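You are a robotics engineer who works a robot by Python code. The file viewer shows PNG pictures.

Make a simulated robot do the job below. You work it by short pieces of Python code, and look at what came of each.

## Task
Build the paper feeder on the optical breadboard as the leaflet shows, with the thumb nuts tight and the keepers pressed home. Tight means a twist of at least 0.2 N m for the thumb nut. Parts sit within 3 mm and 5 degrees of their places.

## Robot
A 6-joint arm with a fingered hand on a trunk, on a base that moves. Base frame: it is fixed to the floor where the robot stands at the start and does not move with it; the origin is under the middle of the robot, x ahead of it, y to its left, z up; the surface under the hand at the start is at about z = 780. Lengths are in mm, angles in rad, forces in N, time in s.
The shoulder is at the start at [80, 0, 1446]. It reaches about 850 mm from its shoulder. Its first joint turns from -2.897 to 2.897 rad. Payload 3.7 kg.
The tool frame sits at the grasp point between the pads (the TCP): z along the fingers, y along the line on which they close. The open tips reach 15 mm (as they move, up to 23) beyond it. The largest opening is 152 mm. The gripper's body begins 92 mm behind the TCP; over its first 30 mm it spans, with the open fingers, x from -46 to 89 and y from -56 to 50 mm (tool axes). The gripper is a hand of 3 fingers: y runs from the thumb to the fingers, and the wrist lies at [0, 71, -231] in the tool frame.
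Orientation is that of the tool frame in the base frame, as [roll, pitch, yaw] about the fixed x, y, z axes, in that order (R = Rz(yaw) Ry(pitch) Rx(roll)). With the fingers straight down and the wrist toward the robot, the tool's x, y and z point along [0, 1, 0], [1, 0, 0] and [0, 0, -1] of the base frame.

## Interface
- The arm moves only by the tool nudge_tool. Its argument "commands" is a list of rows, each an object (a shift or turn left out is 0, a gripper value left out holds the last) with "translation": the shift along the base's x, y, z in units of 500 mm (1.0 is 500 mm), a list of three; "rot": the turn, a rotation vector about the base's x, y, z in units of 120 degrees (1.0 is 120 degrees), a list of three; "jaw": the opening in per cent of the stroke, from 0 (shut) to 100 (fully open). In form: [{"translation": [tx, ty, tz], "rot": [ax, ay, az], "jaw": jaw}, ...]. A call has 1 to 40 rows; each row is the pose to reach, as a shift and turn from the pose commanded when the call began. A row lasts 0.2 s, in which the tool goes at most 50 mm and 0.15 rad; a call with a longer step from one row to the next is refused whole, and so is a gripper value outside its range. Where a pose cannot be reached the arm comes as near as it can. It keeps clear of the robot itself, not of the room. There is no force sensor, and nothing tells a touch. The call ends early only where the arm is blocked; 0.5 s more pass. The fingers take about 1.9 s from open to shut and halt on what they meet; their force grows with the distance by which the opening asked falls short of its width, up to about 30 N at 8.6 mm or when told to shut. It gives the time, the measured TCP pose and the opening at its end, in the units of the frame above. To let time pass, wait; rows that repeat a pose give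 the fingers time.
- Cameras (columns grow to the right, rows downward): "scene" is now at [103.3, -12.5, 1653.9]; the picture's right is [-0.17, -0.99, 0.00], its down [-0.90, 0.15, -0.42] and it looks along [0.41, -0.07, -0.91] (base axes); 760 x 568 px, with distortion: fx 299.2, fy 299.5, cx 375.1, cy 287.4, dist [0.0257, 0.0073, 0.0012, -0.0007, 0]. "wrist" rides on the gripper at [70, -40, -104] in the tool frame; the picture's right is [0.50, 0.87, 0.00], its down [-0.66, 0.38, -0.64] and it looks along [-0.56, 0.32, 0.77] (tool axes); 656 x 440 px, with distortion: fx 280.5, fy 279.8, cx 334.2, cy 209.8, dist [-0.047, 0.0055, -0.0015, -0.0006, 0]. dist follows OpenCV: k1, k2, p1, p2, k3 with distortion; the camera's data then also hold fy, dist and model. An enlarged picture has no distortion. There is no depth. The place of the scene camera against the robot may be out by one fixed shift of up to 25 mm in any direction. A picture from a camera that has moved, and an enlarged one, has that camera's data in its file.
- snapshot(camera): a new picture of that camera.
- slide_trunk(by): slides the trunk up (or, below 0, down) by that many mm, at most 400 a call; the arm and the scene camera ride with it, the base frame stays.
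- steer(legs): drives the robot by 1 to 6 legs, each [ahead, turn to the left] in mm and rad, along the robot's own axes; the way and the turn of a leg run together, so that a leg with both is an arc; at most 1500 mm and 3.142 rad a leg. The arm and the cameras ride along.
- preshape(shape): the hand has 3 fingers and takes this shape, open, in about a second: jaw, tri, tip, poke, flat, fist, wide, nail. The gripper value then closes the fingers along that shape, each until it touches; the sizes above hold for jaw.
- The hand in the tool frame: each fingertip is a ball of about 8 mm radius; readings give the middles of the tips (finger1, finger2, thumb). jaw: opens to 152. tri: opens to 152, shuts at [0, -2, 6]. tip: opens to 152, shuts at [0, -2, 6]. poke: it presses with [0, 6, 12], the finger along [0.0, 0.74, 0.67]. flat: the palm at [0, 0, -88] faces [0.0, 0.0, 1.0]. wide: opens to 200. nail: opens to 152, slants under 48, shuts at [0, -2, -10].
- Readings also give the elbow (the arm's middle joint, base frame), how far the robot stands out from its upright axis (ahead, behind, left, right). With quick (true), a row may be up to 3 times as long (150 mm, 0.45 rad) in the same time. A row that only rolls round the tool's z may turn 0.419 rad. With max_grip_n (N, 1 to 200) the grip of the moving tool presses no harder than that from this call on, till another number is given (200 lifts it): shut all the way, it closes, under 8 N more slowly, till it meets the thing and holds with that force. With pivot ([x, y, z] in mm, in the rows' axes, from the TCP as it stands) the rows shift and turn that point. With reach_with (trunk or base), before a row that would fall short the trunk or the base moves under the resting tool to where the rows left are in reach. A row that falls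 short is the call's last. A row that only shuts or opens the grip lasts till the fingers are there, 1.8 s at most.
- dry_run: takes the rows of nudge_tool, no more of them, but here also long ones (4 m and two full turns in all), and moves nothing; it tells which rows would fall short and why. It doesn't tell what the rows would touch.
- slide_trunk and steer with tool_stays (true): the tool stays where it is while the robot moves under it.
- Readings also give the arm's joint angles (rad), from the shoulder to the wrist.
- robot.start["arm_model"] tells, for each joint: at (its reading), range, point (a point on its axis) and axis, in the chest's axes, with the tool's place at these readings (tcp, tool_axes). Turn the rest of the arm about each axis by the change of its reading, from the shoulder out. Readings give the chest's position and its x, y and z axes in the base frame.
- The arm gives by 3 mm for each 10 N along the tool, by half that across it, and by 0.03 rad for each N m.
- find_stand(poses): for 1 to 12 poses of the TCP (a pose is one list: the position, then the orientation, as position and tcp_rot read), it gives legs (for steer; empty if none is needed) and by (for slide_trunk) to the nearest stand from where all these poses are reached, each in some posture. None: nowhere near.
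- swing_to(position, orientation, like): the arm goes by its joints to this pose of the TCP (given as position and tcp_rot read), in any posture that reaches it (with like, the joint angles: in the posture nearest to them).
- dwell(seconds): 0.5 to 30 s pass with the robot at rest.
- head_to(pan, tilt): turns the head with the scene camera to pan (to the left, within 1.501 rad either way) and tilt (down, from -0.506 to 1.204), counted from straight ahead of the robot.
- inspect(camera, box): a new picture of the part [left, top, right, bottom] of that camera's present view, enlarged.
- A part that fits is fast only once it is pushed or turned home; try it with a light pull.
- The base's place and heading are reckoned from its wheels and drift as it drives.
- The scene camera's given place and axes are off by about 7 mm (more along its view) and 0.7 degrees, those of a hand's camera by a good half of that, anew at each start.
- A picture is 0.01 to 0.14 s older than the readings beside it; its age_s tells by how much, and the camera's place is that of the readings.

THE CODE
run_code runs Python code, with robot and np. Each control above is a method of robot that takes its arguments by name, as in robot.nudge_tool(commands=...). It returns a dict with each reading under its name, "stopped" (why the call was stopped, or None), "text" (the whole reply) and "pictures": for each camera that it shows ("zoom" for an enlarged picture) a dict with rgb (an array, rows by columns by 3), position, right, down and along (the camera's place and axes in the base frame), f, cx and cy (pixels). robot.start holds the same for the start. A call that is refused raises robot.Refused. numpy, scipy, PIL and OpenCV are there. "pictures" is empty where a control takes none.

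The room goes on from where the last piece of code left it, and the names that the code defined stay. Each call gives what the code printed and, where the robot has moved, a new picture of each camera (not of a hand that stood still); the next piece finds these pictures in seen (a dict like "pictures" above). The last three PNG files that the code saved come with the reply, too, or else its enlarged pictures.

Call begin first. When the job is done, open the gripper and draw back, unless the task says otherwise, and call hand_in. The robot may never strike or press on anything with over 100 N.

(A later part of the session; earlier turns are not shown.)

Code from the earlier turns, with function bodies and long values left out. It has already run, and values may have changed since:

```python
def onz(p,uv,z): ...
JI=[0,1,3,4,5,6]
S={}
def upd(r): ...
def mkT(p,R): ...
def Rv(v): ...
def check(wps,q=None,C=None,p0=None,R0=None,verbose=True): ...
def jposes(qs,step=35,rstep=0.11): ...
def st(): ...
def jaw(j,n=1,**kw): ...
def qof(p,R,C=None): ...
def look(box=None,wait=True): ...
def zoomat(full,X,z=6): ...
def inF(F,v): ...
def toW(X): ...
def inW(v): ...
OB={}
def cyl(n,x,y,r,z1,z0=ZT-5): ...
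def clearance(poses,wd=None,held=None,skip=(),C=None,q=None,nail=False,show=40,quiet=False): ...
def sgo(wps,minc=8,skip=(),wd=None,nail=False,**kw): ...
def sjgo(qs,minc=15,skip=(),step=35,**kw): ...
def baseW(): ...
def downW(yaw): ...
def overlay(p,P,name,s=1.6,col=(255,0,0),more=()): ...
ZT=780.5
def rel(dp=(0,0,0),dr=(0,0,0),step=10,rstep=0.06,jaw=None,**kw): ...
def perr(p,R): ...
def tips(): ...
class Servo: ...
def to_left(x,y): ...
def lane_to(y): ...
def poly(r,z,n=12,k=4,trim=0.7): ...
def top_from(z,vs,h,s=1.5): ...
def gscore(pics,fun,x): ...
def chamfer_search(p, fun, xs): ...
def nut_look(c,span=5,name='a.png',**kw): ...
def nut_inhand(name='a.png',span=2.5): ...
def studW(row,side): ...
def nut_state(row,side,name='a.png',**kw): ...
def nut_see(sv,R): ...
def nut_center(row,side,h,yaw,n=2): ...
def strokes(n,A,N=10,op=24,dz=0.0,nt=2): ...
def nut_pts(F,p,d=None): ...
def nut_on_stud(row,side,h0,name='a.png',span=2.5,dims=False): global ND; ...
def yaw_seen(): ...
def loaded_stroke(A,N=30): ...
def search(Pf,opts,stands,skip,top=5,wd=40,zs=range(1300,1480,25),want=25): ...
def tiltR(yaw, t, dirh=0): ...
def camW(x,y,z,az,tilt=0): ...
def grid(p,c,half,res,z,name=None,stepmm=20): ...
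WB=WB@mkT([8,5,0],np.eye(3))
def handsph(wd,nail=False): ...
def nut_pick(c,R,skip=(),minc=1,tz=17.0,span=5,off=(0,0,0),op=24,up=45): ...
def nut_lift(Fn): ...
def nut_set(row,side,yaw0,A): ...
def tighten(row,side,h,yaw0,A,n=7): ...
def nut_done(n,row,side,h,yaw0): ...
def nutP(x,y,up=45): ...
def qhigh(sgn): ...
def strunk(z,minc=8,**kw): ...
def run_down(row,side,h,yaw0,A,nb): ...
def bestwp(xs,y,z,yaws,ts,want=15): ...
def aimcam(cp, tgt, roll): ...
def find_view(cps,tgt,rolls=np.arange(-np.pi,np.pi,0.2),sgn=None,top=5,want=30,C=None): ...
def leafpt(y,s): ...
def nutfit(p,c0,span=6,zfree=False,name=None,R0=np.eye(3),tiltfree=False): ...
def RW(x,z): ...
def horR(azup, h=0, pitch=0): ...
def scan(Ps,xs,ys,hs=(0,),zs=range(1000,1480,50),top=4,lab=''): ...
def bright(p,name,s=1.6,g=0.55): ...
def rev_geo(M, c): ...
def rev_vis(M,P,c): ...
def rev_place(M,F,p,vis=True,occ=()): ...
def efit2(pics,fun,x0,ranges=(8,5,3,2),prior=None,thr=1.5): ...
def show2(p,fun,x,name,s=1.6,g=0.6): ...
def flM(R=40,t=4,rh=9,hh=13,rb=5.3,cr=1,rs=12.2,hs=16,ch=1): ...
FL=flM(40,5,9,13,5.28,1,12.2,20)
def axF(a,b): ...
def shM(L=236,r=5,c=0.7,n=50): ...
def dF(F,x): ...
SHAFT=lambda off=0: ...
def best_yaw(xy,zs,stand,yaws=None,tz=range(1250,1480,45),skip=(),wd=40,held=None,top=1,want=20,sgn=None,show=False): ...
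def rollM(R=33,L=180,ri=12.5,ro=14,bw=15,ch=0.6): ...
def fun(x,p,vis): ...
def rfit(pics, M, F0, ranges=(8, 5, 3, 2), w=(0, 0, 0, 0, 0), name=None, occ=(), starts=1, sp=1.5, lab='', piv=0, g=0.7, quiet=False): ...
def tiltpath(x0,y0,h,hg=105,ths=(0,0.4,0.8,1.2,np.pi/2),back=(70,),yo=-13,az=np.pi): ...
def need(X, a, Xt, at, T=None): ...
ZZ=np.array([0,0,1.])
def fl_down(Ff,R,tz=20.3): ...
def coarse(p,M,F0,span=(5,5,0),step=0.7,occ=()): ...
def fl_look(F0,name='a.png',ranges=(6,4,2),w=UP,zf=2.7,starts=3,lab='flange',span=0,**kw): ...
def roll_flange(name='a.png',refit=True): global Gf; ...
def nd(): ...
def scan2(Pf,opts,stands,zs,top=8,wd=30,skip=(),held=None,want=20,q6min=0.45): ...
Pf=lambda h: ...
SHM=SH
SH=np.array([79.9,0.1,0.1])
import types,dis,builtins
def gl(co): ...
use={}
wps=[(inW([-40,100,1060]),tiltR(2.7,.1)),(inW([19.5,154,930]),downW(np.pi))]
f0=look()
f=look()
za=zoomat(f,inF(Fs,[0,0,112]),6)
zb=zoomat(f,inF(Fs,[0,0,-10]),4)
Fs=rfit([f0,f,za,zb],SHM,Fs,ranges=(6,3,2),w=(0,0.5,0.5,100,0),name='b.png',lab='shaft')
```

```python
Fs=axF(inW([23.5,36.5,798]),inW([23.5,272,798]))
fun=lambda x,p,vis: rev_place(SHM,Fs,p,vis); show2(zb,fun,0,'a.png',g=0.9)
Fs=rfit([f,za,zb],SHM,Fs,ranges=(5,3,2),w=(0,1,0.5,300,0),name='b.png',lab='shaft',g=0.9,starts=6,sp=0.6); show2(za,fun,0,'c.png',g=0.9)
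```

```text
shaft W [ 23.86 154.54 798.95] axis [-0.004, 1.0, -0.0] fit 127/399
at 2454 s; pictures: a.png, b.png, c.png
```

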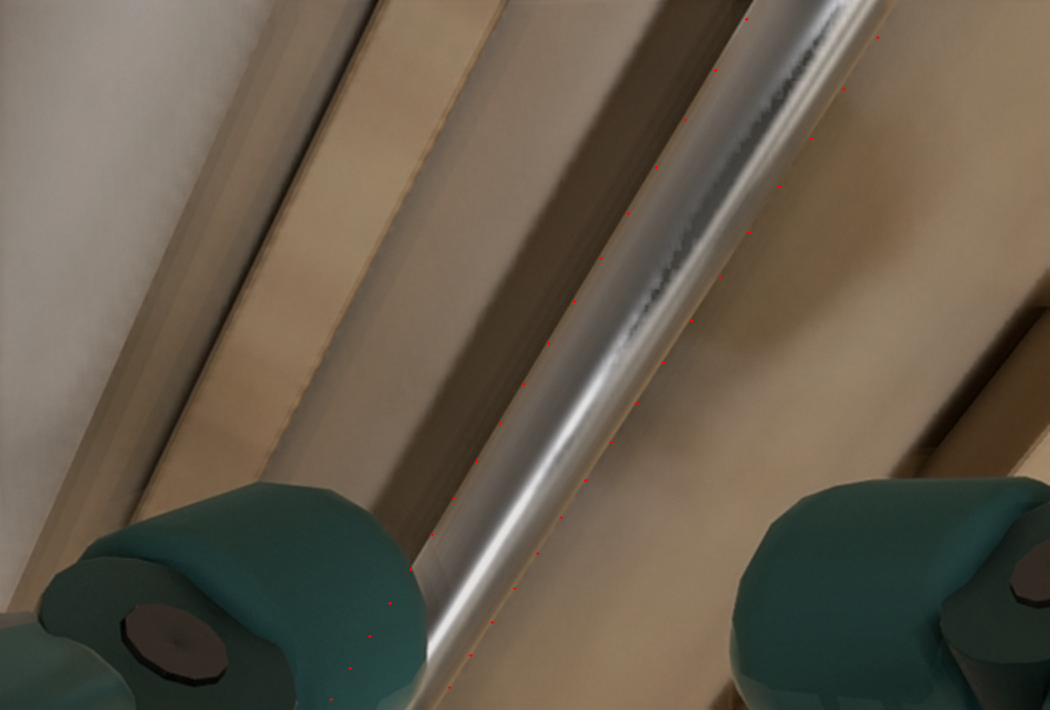

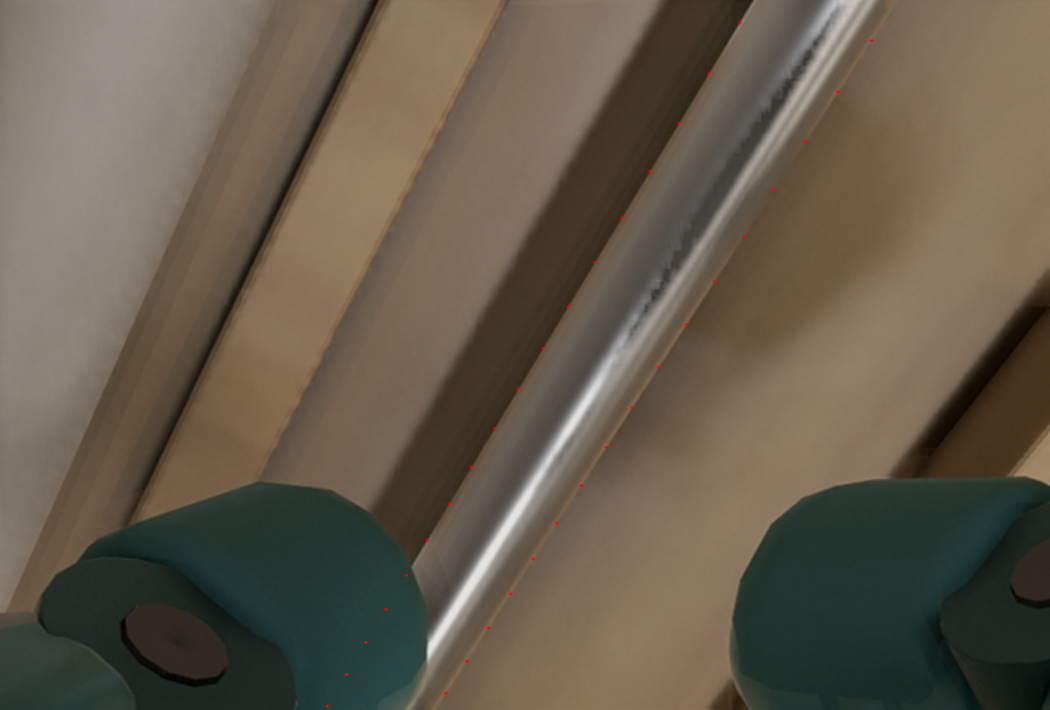

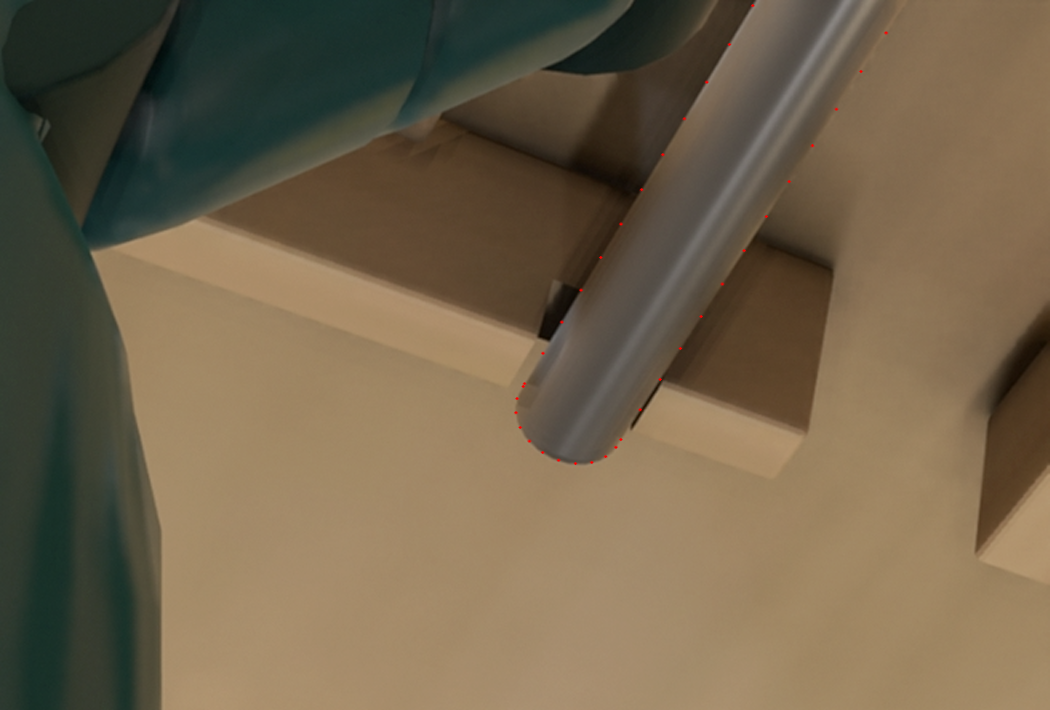

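```python
def sh_see(Fs,name='a.png',w=(0,1,0.5,300,0),starts=3,pts=(112,-15),**kw):
    f=look(); ps=[f]+[zoomat(f,inF(Fs,[0,0,s_]),6 if abs(s_)>80 else 3.5) for s_ in pts]; S['ps']=ps
    return rfit(ps[1:],SHM,Fs,ranges=kw.pop('ranges',(7,4,2)),w=w,name=name,lab='shaft',g=0.9,starts=starts,sp=0.6,**kw)
def sh_goal(Fs):
    a=Fs[:3,2]*[1,1,0]; a/=np.linalg.norm(a); R=np.array([-a,np.cross([0,0,-1.],-a),[0,0,-1.]]).T; return Fs[:3,3]-R@[0,-3.5,5.5],R
print(S['R'].round(2),sh_goal(Fs)[1].round(2),S['w'])
p_,R=sh_goal(Fs); rel(*perr(p_+[0,0,24],R),step=10); Fs=sh_see(Fs); sv=Servo(); sv.see(*perr(*sh_goal(Fs))); sv.move([0,0,10],step=5)
Fs=sh_see(Fs); sv.see(*perr(*sh_goal(Fs))); sv.move(step=3); Fs=sh_see(Fs); print(perr(*sh_goal(Fs)))
```

```text
[[-0.17 -0.99 -0.  ]
 [-0.99  0.17 -0.  ]
 [ 0.    0.   -1.  ]] [[-0.16 -0.99  0.  ]
 [-0.99  0.16  0.  ]
 [ 0.    0.   -1.  ]] 29.9
shaft W [ 24.37 154.34 798.86] axis [-0.004, 1.0, -0.001] fit 63/264
shaft W [ 24.43 154.11 799.61] axis [-0.005, 1.0, -0.002] fit 66/262
shaft W [ 24.73 153.16 799.56] axis [-0.004, 1.0, -0.003] fit 60/262
(array([-0.55, -0.11,  0.15]), array([ 0., -0., -0.]))
at 2459 s; pictures: scene, wrist, a.png
```

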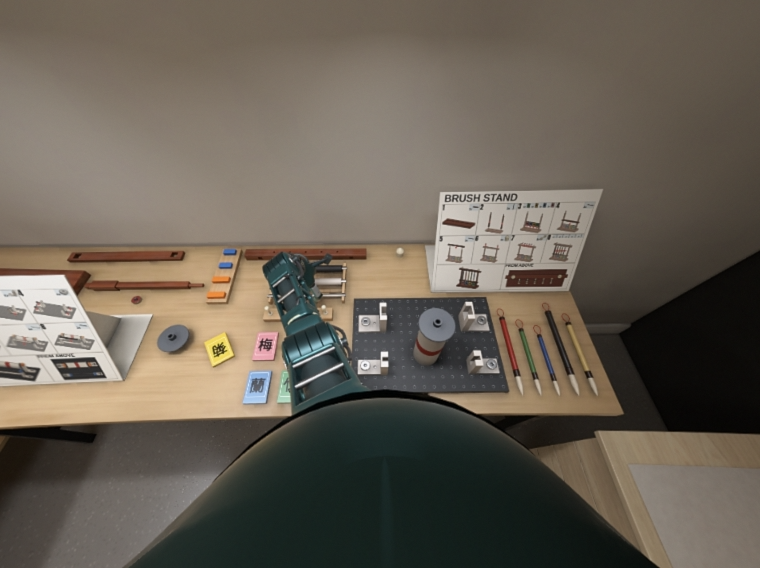

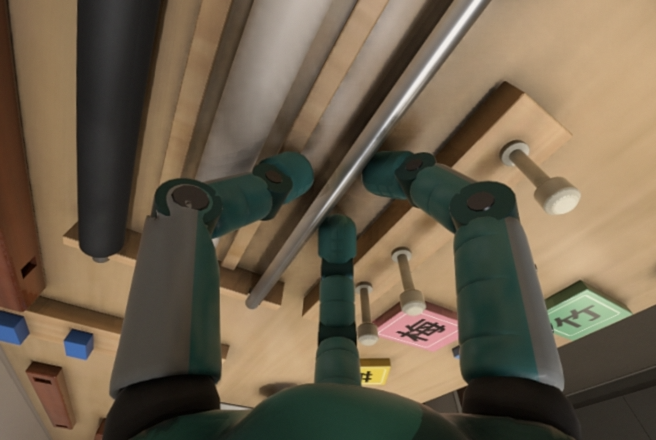

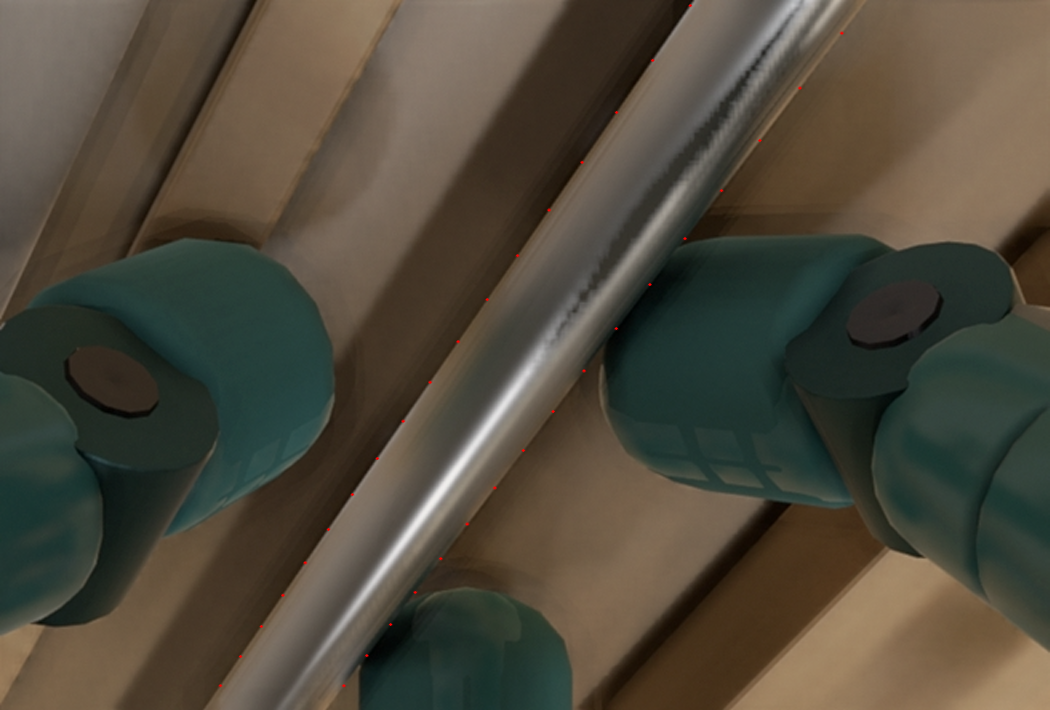

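```python
jaw(0,max_grip_n=10); tips(); f=look(); Fs2=coarse(zoomat(f,inF(Fs,[0,0,112]),6),SHM,Fs,(1.5,0,0),0.3); Fs=sh_see(Fs,w=(0,0.5,0.5,100,0),starts=6); Gs=np.linalg.inv(S['Tt'])@Fs; print(Gs[:3,3],Gs[:3,2].round(3).tolist())
```

```text
11.9 [[7.2, 4.1, 6.0], [-7.0, 3.8, 2.5], [0.1, -17.5, 6.2]]
shaft W [ 26.05 153.12 799.33] axis [-0.004, 1.0, -0.008] fit 10/262
[ 0.99 -4.22  5.41] [-1.0, -0.004, 0.008]
at 2462 s; pictures: scene, wrist, a.png
```

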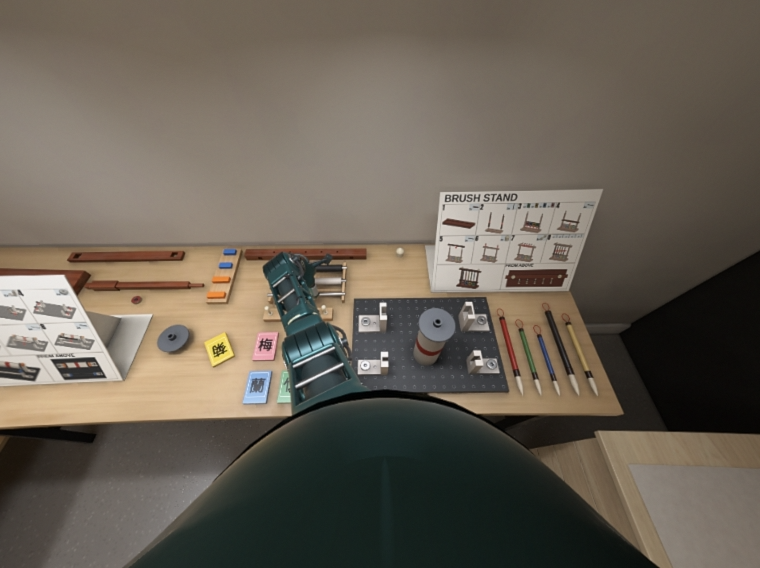

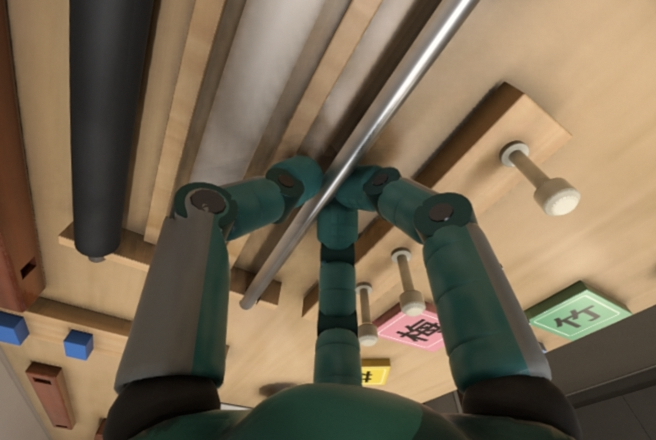

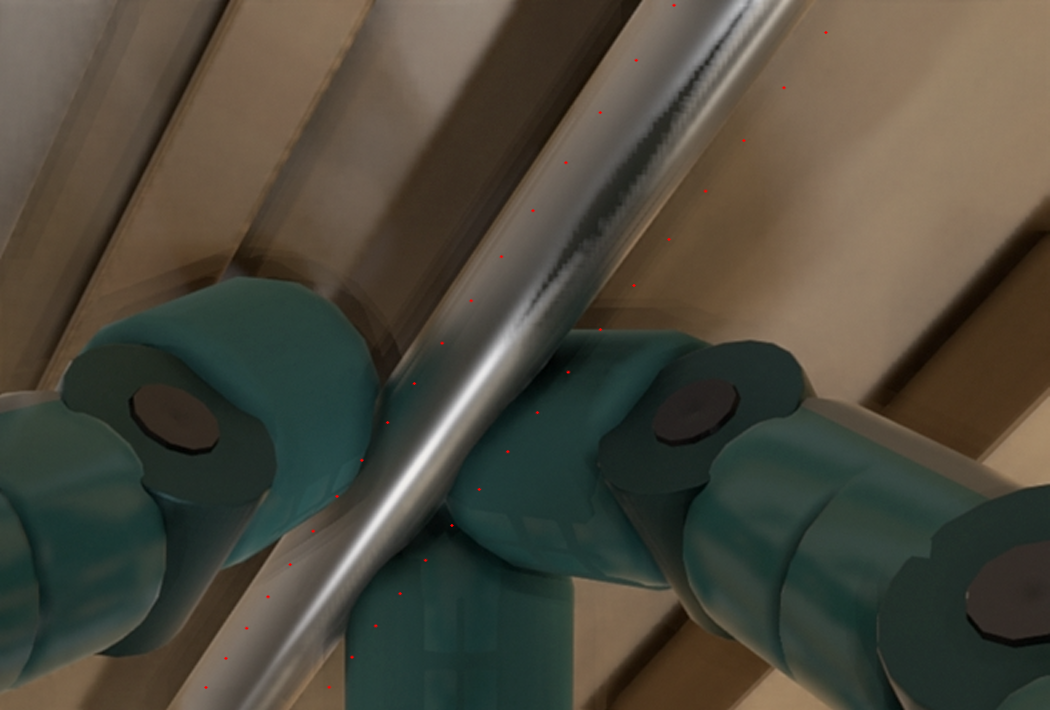

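```python
rel([0,0,12],step=4); tips(); f=look()
Fs=S['Tt']@Gs; Fs[:3,3]=inF(S['Tt'],[1,-6.7,5.4])
za=zoomat(f,inF(Fs,[0,0,112]),6); zb=zoomat(f,inF(Fs,[0,0,-15]),3.5)
fun=lambda x,p,vis: rev_place(SHM,Fs,p,vis); show2(za,fun,0,'a.png',g=0.9); show2(zb,fun,0,'b.png',g=0.9)
```

```text
10.7 [[6.5, 3.7, 6.6], [-7.0, 3.8, 2.5], [0.5, -17.5, 8.3]]
at 2464 s; pictures: scene, wrist, a.png, b.png
```

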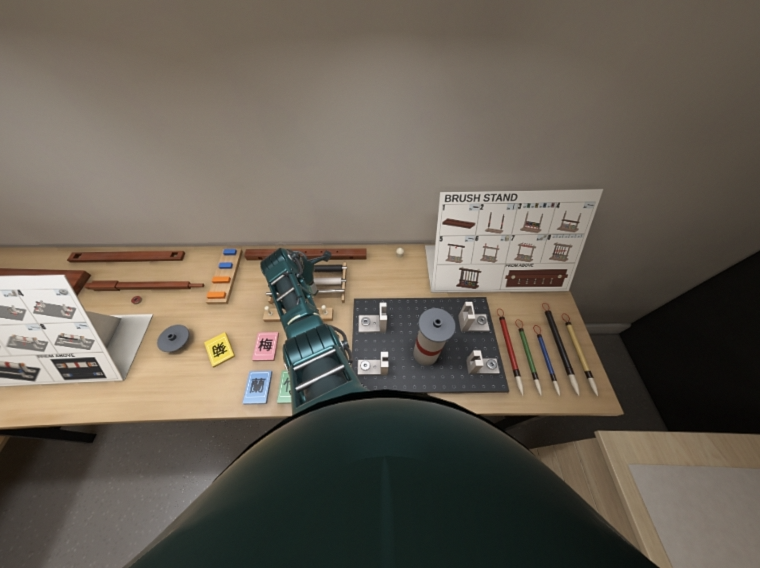

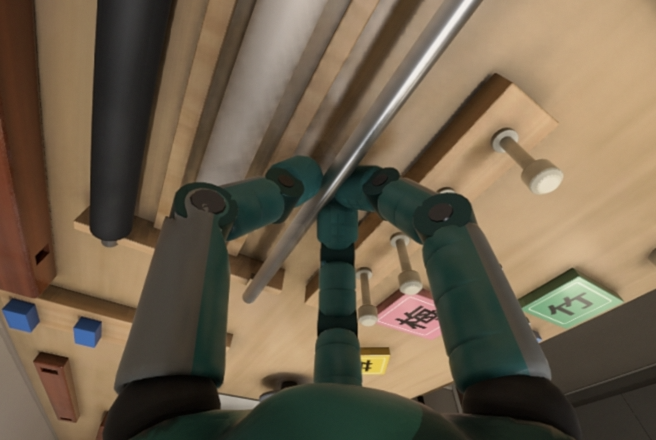

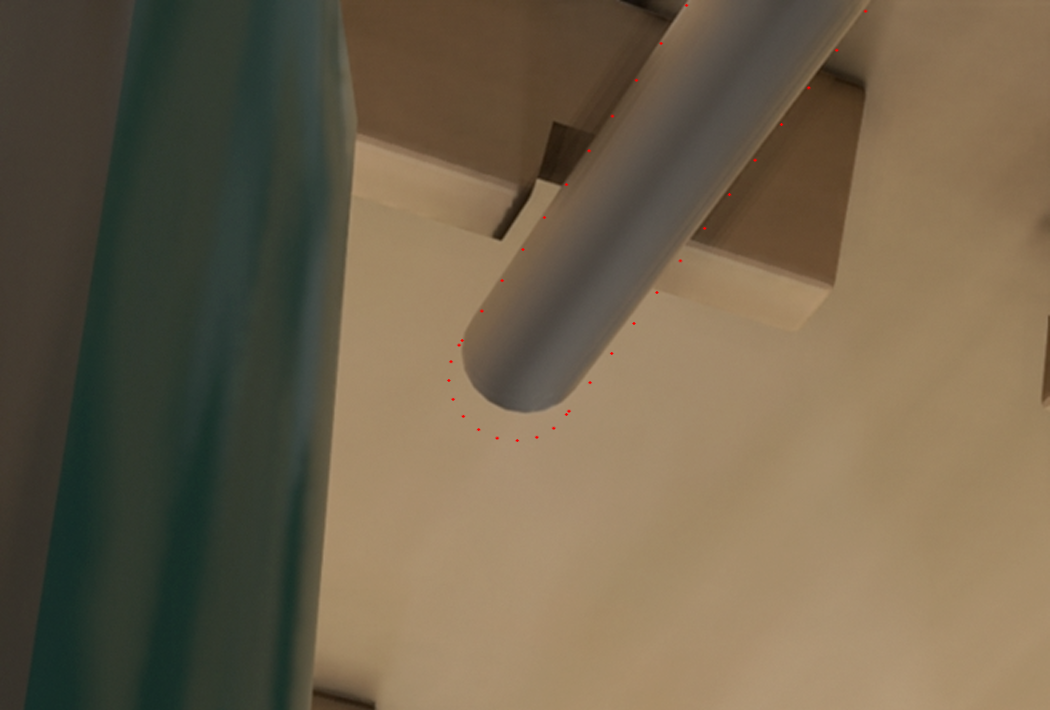

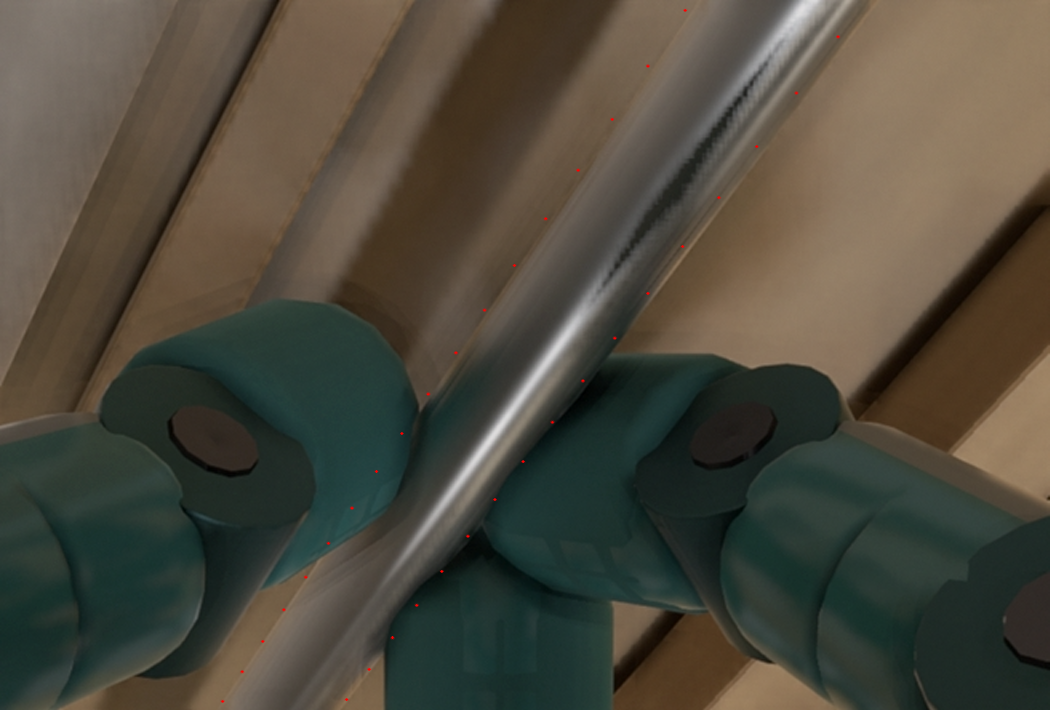

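```python
def sh_hand(name='a.png',starts=8,**kw):
    global Gs
    f=look(); Fs=S['Tt']@Gs; ps=[zoomat(f,inF(Fs,[0,0,-30]),3),zoomat(f,inF(Fs,[0,0,45]),6),zoomat(f,inF(Fs,[0,0,108]),6)]; S['ps']=ps
    Fs=rfit(ps,SHM,Fs,ranges=kw.pop('ranges',(10,6,3,2)),w=(0.3,0.3,0.5,10,10),name=name,g=0.9,starts=starts,sp=0.6,lab='shaft',**kw); Gs=np.linalg.inv(S['Tt'])@Fs
    print('  in hand',Gs[:3,3],Gs[:3,2].round(3).tolist(),'tip',inF(Gs,[0,0,117.8])); return Fs
Gs=np.linalg.inv(S['Tt'])@axF(inF(S['Tt'],[118.8,-6.5,2.0]),inF(S['Tt'],[-116.8,-6.6,9.0]))
Fs=sh_hand(); fun=lambda x,p,vis: rev_place(SHM,Fs,p,vis); show2(S['ps'][0],fun,0,'b.png',g=0.9)
upd(robot.dwell(seconds=3)); Fs=sh_hand(None); jaw(0,max_grip_n=18); tips(); Fs=sh_hand('c.png')
```

```text
shaft W [ 28.32 155.12 812.54] axis [-0.01, 0.999, -0.045] fit 77/393
  in hand [-0.24 -6.79  4.36] [-0.999, 0.001, 0.044] tip [-117.93   -6.63    9.58]
shaft W [ 28.15 155.69 812.08] axis [-0.01, 0.999, -0.044] fit 74/393
  in hand [-0.81 -6.63  4.83] [-0.999, 0.001, 0.043] tip [-118.5    -6.54    9.94]
11.7 [[5.0, 3.8, 5.2], [-6.1, 3.0, 2.8], [0.2, -16.4, 5.8]]
shaft W [ 28.05 156.27 812.44] axis [-0.009, 0.999, -0.044] fit 74/393
  in hand [-1.4  -6.54  4.45] [-0.999, 0.0, 0.042] tip [-119.1    -6.5     9.46]
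at 2470 s; pictures: scene, wrist, a.png, b.png, c.png
```

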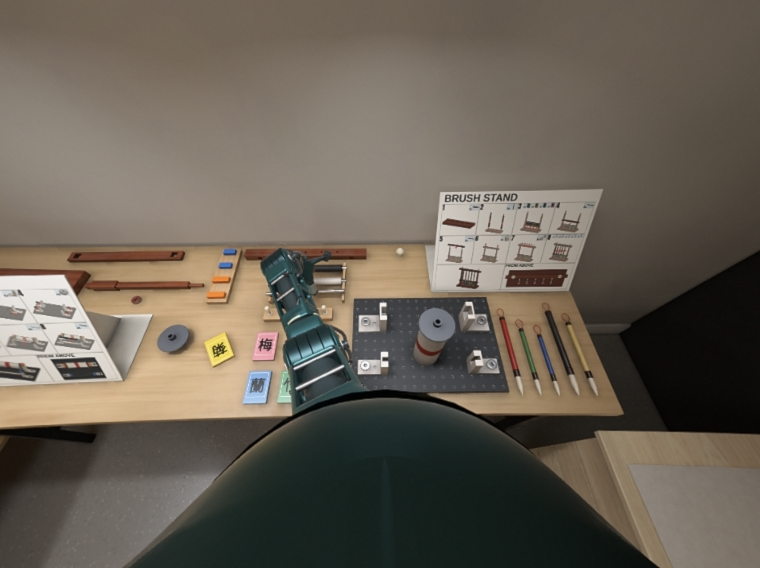

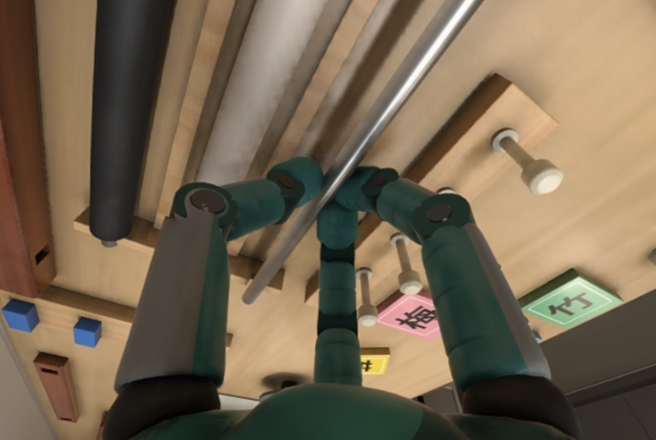

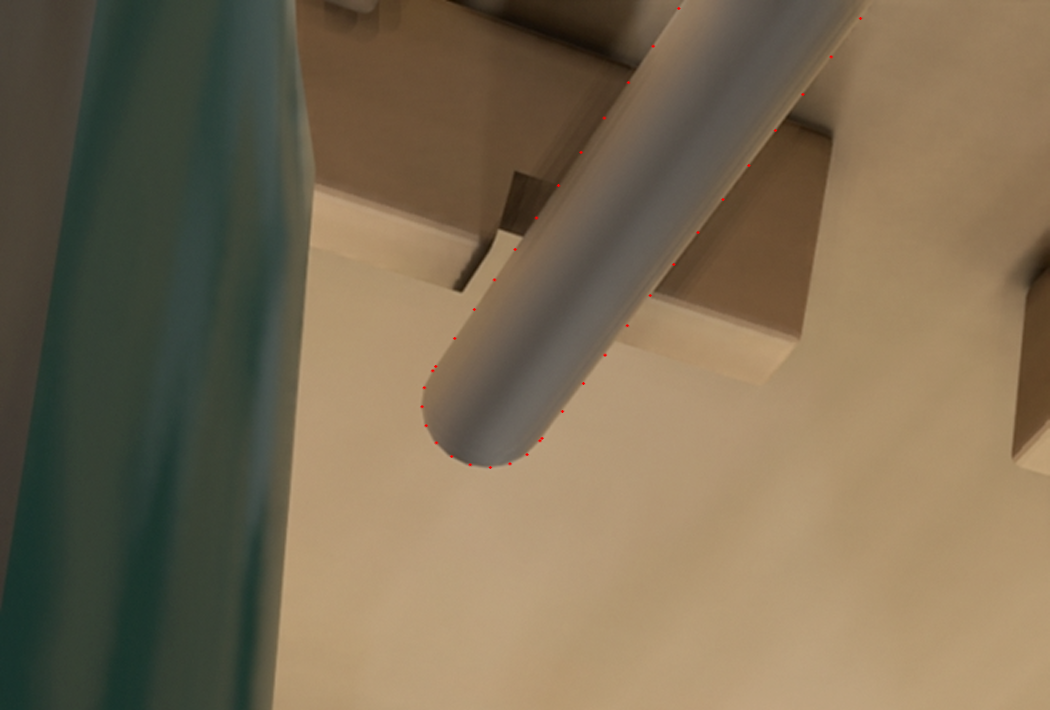

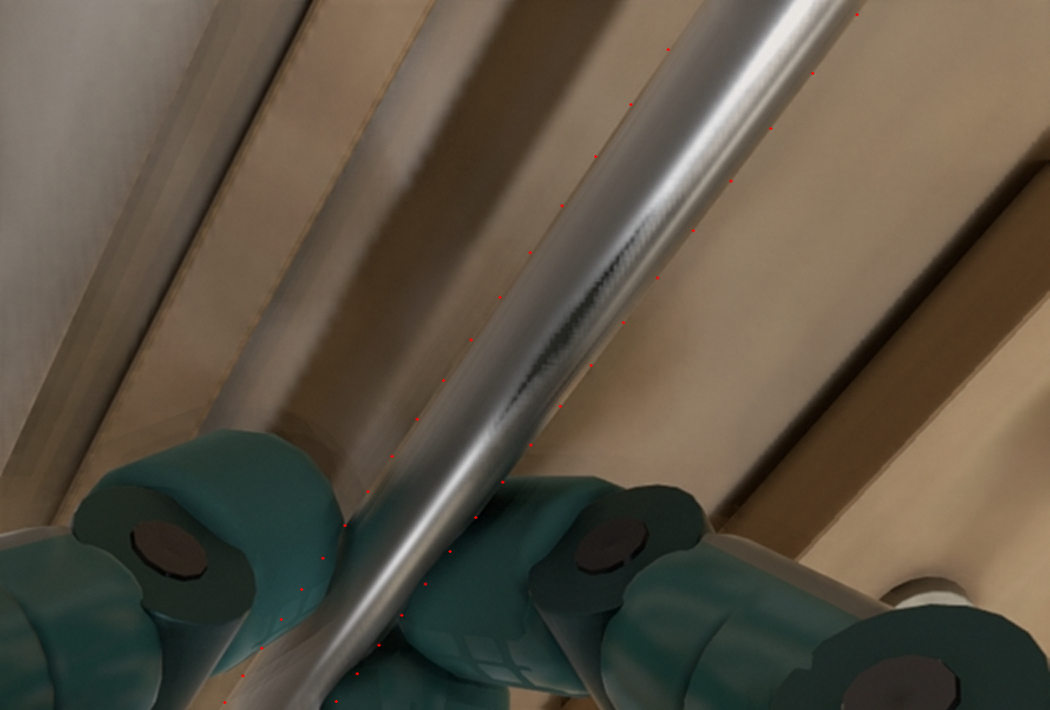

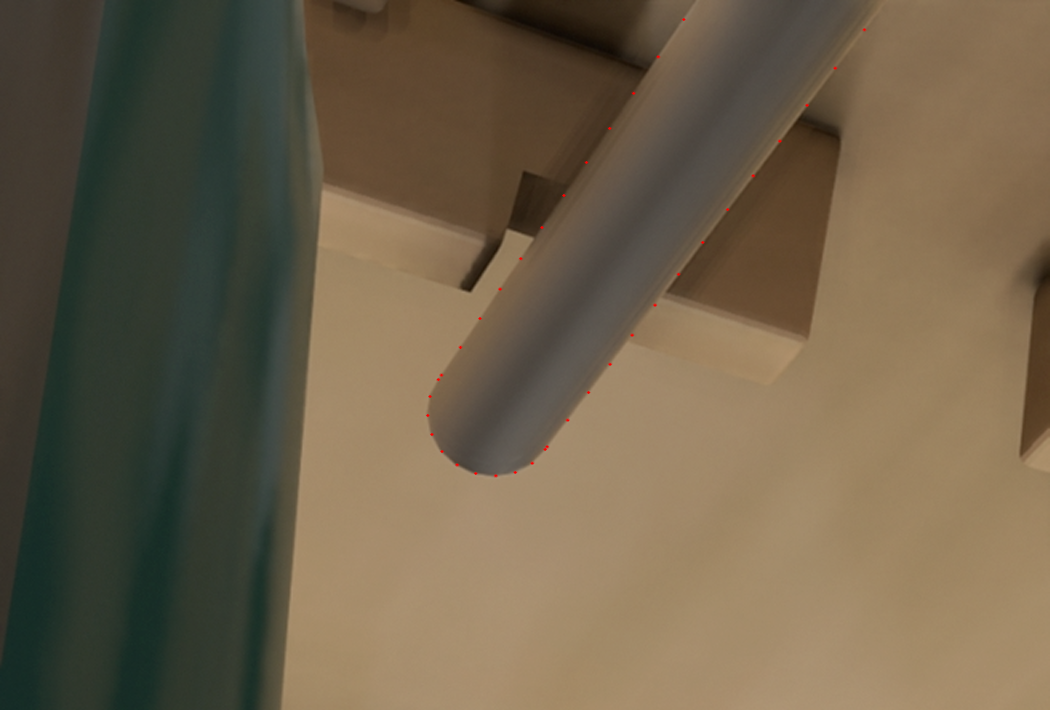

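```python
OB.pop('shaft'); S['held']=np.array([list(inF(Gs,[0,0,s_]))+[7] for s_ in np.linspace(-112,112,17)])
for k_ in ('rail0','rail1','strut0','strut1','white','black'): OB[k_][1][0,3]+=3
sgo([(S['p']+[0,0,40],S['R']),(inW([0,200,1000]),downW(3.05))],minc=-5,skip=['table'],step=20)
def sh_pose(tip,h,G=None):
    G=Gs if G is None else G; R0=horR(0,h); a=R0@G[:3,2]; k=np.cross(a,-ZZ); R=Rv(k/np.linalg.norm(k)*np.arcsin(np.linalg.norm(k)))@R0
    return np.array(tip)-R@inF(G,[0,0,117.8]),R
res=scan2(lambda h:[sh_pose(inW([-112,508,z]),h) for z in (780.5,870)],np.arange(0.8,1.5,0.1),[tuple(baseW())],range(1200,1400,20),top=6,wd=12)
```

```text
clear: rail1 15(held@0), pegs 23(f21@0), rail0 24(held@0), white 26(th0@0), strut0 31(th0@0), pegb 33(f20@0)
m 0.71 c 31 1.2 (np.float64(-558.714290021628), np.float64(-54.11103249604362), np.float64(-0.015357244508553691)) 1200 [-0.75, 0.56, 1.07, 1.51, -1.17, 0.1] [-0.75, 0.59, 1.36, 1.38, -1.21, 0.44]
m 0.66 c 31 1.1 (np.float64(-558.714290021628), np.float64(-54.11103249604362), np.float64(-0.015357244508553691)) 1220 [-0.78, 0.51, 1.09, 1.52, -1.03, 0.08] [-0.78, 0.52, 1.4, 1.33, -1.08, 0.45]
m 0.65 c 31 1.1 (np.float64(-558.714290021628), np.float64(-54.11103249604362), np.float64(-0.015357244508553691)) 1200 [-0.78, 0.5, 1.17, 1.47, -1.04, 0.17] [-0.78, 0.54, 1.45, 1.3, -1.1, 0.52]
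m 0.64 c 31 1.1 (np.float64(-558.714290021628), np.float64(-54.11103249604362), np.float64(-0.015357244508553691)) 1240 [-0.78, 0.52, 0.99, 1.57, -1.03, -0.03] [-0.78, 0.51, 1.34, 1.37, -1.06, 0.37]
m 0.62 c 31 1.2 (np.float64(-558.714290021628), np.float64(-54.11103249604362), np.float64(-0.015357244508553691)) 1220 [-0.75, 0.57, 0.97, 1.55, -1.17, 0.01] [-0.75, 0.57, 1.31, 1.41, -1.2, 0.38]
m 0.61 c 31 1.0 (np.float64(-558.714290021628), np.float64(-54.11103249604362), np.float64(-0.015357244508553691)) 1240 [-0.83, 0.46, 1.08, 1.55, -0.88, 0.03] [-0.83, 0.47, 1.42, 1.28, -0.94, 0.45]
at 2472 s; pictures: scene, wrist
```

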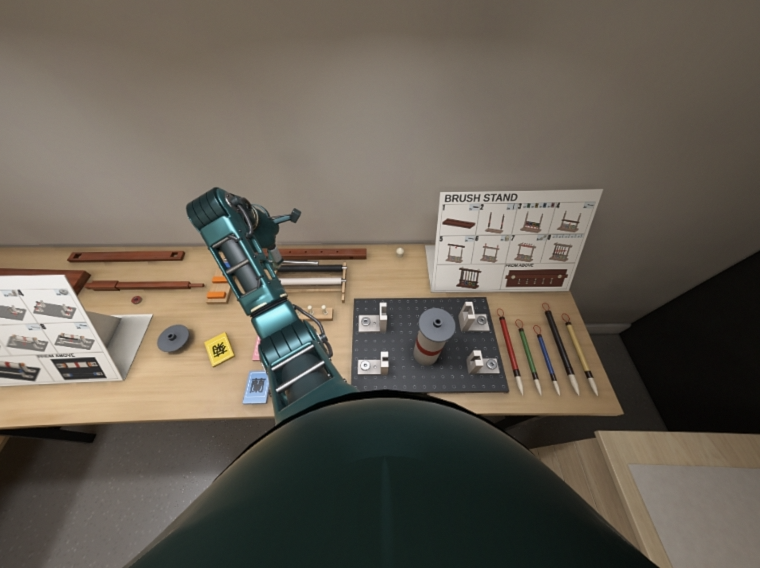

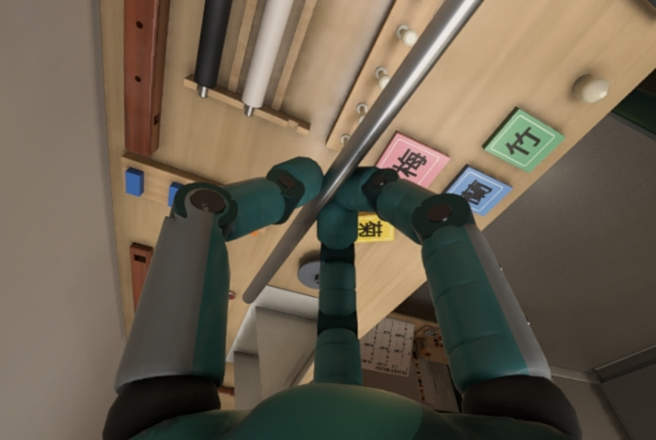

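```python
P=sh_pose(inW([-130,440,900]),1.15); qg=qof(*P); print(S['q'][JI],qg[JI])
ps=jposes([qg],15,0.08); print(len(ps),[toW(p).round().tolist() for p,R in ps[::8]]); clearance(ps,held=S['held'],show=80)
```

```text
[-0.58  0.67  1.42 -0.41 -1.5  -2.57] [-0.67  0.34  1.24  1.53 -1.19  0.04]
52 [[-4.0, 212.0, 992.0], [-51.0, 303.0, 972.0], [-96.0, 375.0, 986.0], [-122.0, 420.0, 1016.0], [-128.0, 440.0, 1041.0], [-123.0, 442.0, 1047.0], [-122.0, 436.0, 1029.0]]
clear:
at 2472 s; pictures: none, as the robot has not moved
```

```python
sjgo([qg],step=22); st(); strunk(1260); tips(); Fs=sh_hand('a.png')
f=S['full']; z=zoomat(f,inW([-112,508,805]),3); bright(z,'b.png',g=0.8)
```

```text
clear: 
p [ 458.7   -0.8 1017.8] z [ 0.56  0.83 -0.04] yawY -0.593 w 11.7 q [-0.67  0.34  1.23  1.54 -1.19  0.04] base [ -52.2  -408.5    -0.18] chest z 1374 t 2480.4
11.7 [[5.3, 3.2, 4.5], [-5.5, 2.9, 2.1], [0.2, -16.4, 5.8]]
shaft W [-128.71  440.4  1017.28] axis [0.019, 0.029, -0.999] fit 86/399
  in hand [-2.   -6.5   4.55] [-0.997, 0.009, 0.073] tip [-119.48   -5.48   13.15]
at 2484 s; pictures: scene, wrist, a.png, b.png
```

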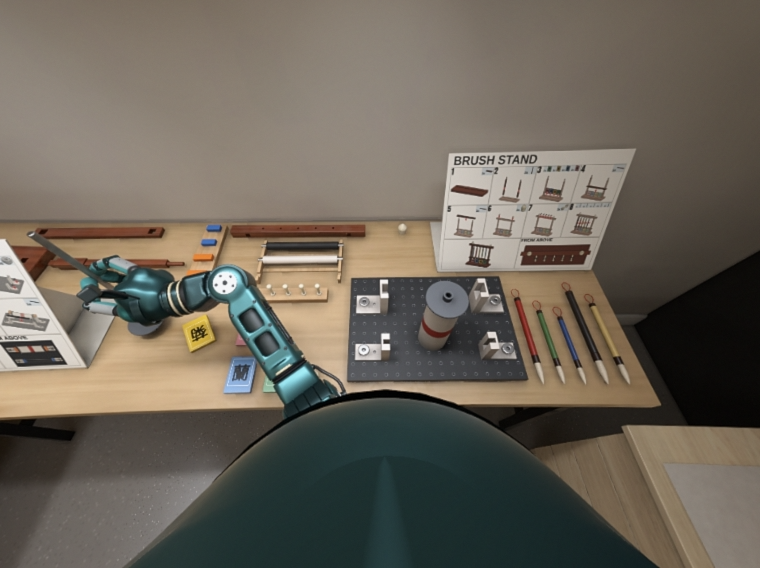

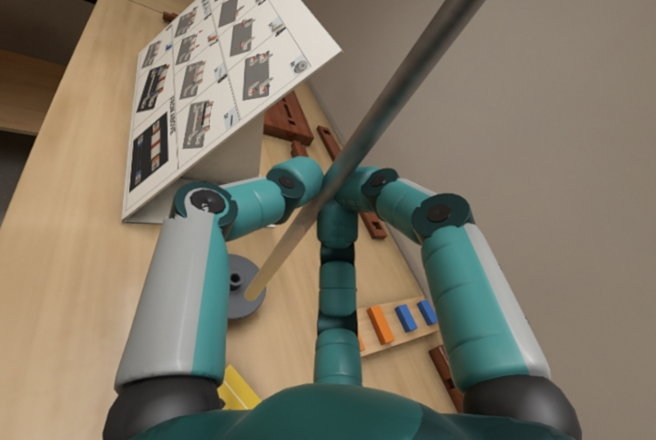

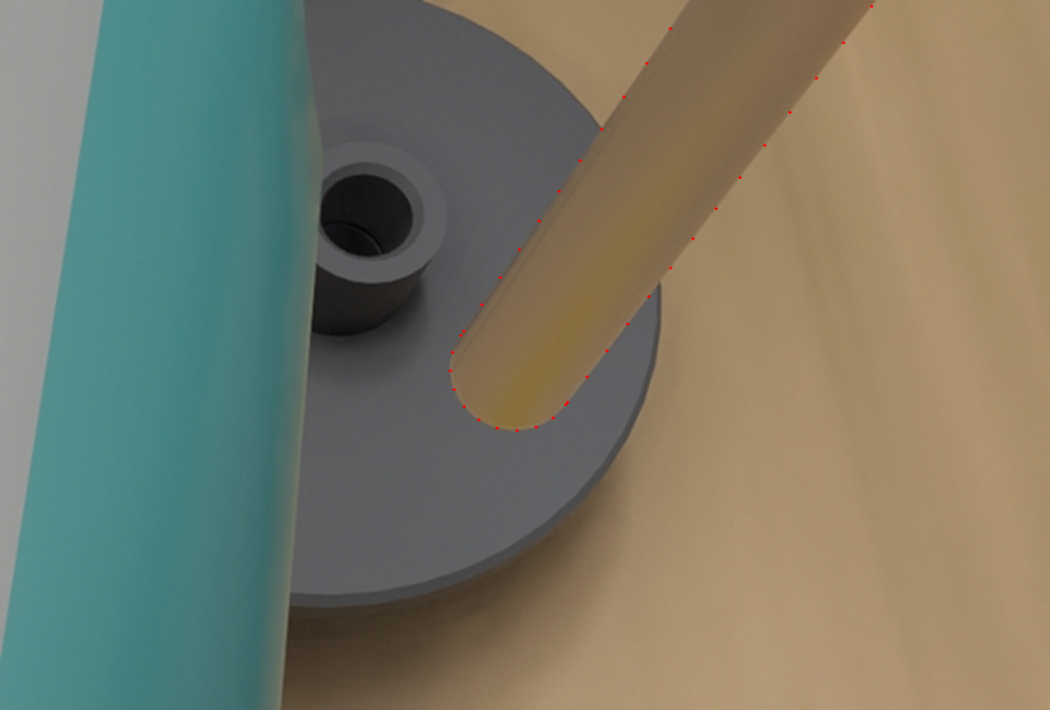

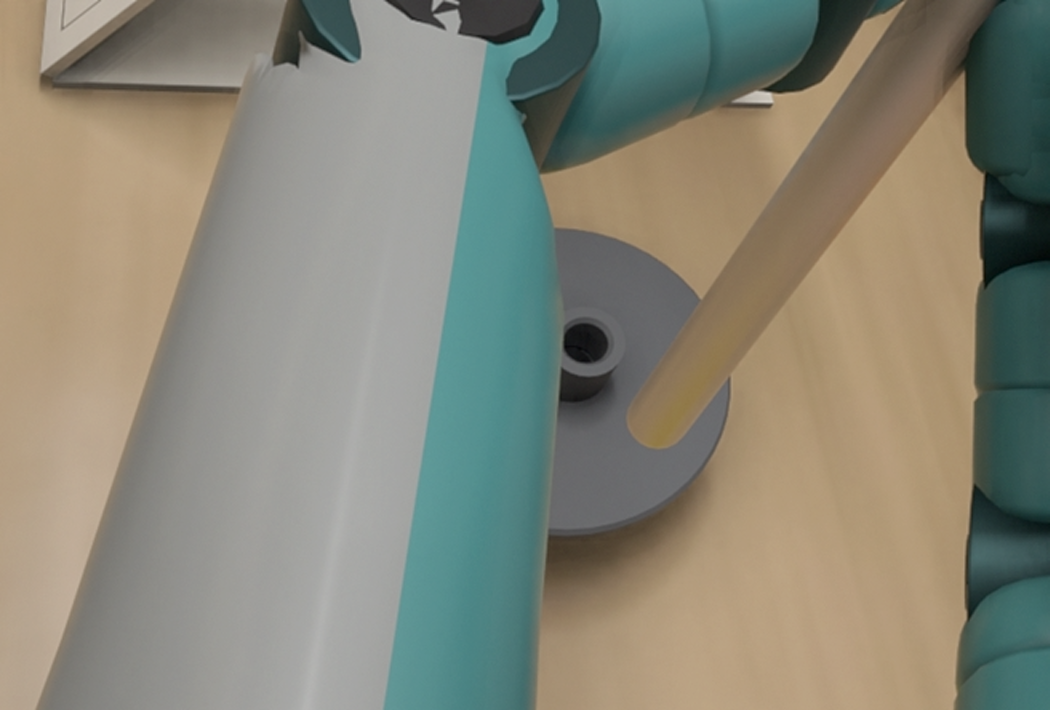

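```python
za=S['ps'][2]; X=onz(za,(366/1.6,214/1.6),ZT+38); Fh=rfit([z,za],FL,mkT(X-[0,0,18],np.eye(3)),ranges=(6,4,2),w=(0,0,1,3000,3000),occ=[(SHM,Fs)],name='b.png',lab='holder',starts=4,sp=0.6)
cyl('fl1',*toW(Fh[:3,3])[:2],40,ZT+38)
def sh_need(Fs,Fh): return need(inF(Fs,[0,0,117.8]),Fs[:3,2],inF(Fh,[0,0,18]),-Fh[:3,2])
dp,dr=sh_need(Fs,Fh); print(dp,dr)
sgo([(S['p']+dp*[1,1,0.3],Rv(dr)@S['R']),(S['p']+dp+[0,0,25],Rv(dr)@S['R'])],step=15)
def sh_state(name='a.png'):
    global Fh
    Fs=sh_hand(None,starts=4,ranges=(6,3,2),quiet=True); f=S['full']; za=S['ps'][2]; z=zoomat(f,inF(Fh,[0,0,5]),3.2)
    F0=coarse(z,FL,Fh,(2.5,2.5,0),0.4,occ=[(SHM,Fs)])
    Fh=rfit([z,za],FL,F0,ranges=(5,3,2),w=(0,0,1,3000,3000),occ=[(SHM,Fs)],lab='holder',starts=3,sp=0.4)
    q=dict(za); P1,_,v1=rev_place(SHM,Fs,za); P2,_,v2=rev_place(FL,Fh,za,occ=[(SHM,Fs)]); q['rgb']=(255*(za['rgb']/255.)**0.75).astype(np.uint8); overlay(q,P1[v1],name,1.6,more=[(P2[v2],(0,255,0))])
    e=WB[:3,:3].T@(inF(Fs,[0,0,117.8])-inF(Fh,[0,0,18])); print('  tip rel. mouth',e,'tilt',(WB[:3,:3].T@Fs[:3,2])[:2].round(3).tolist()); return Fs,e
Fs,e=sh_state()
```

```text
holder W [-105.95  501.17  799.91] axis [-0.0, 0.0, 1.0] fit 224/476
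[ 32.57  56.21 -81.46] [-0.02  0.02 -0.  ]
clear: fl1 23(held@7)
  in hand [-2.   -6.48  4.59] [-0.997, 0.009, 0.075] tip [-119.46   -5.43   13.47]
holder W [-106.52  501.33  800.3 ] axis [-0.0, -0.0, 1.0] fit 235/478
  tip rel. mouth [-0.32  0.06 24.43] tilt [0.005, 0.004]
at 2486 s; pictures: scene, wrist, b.png, a.png
```

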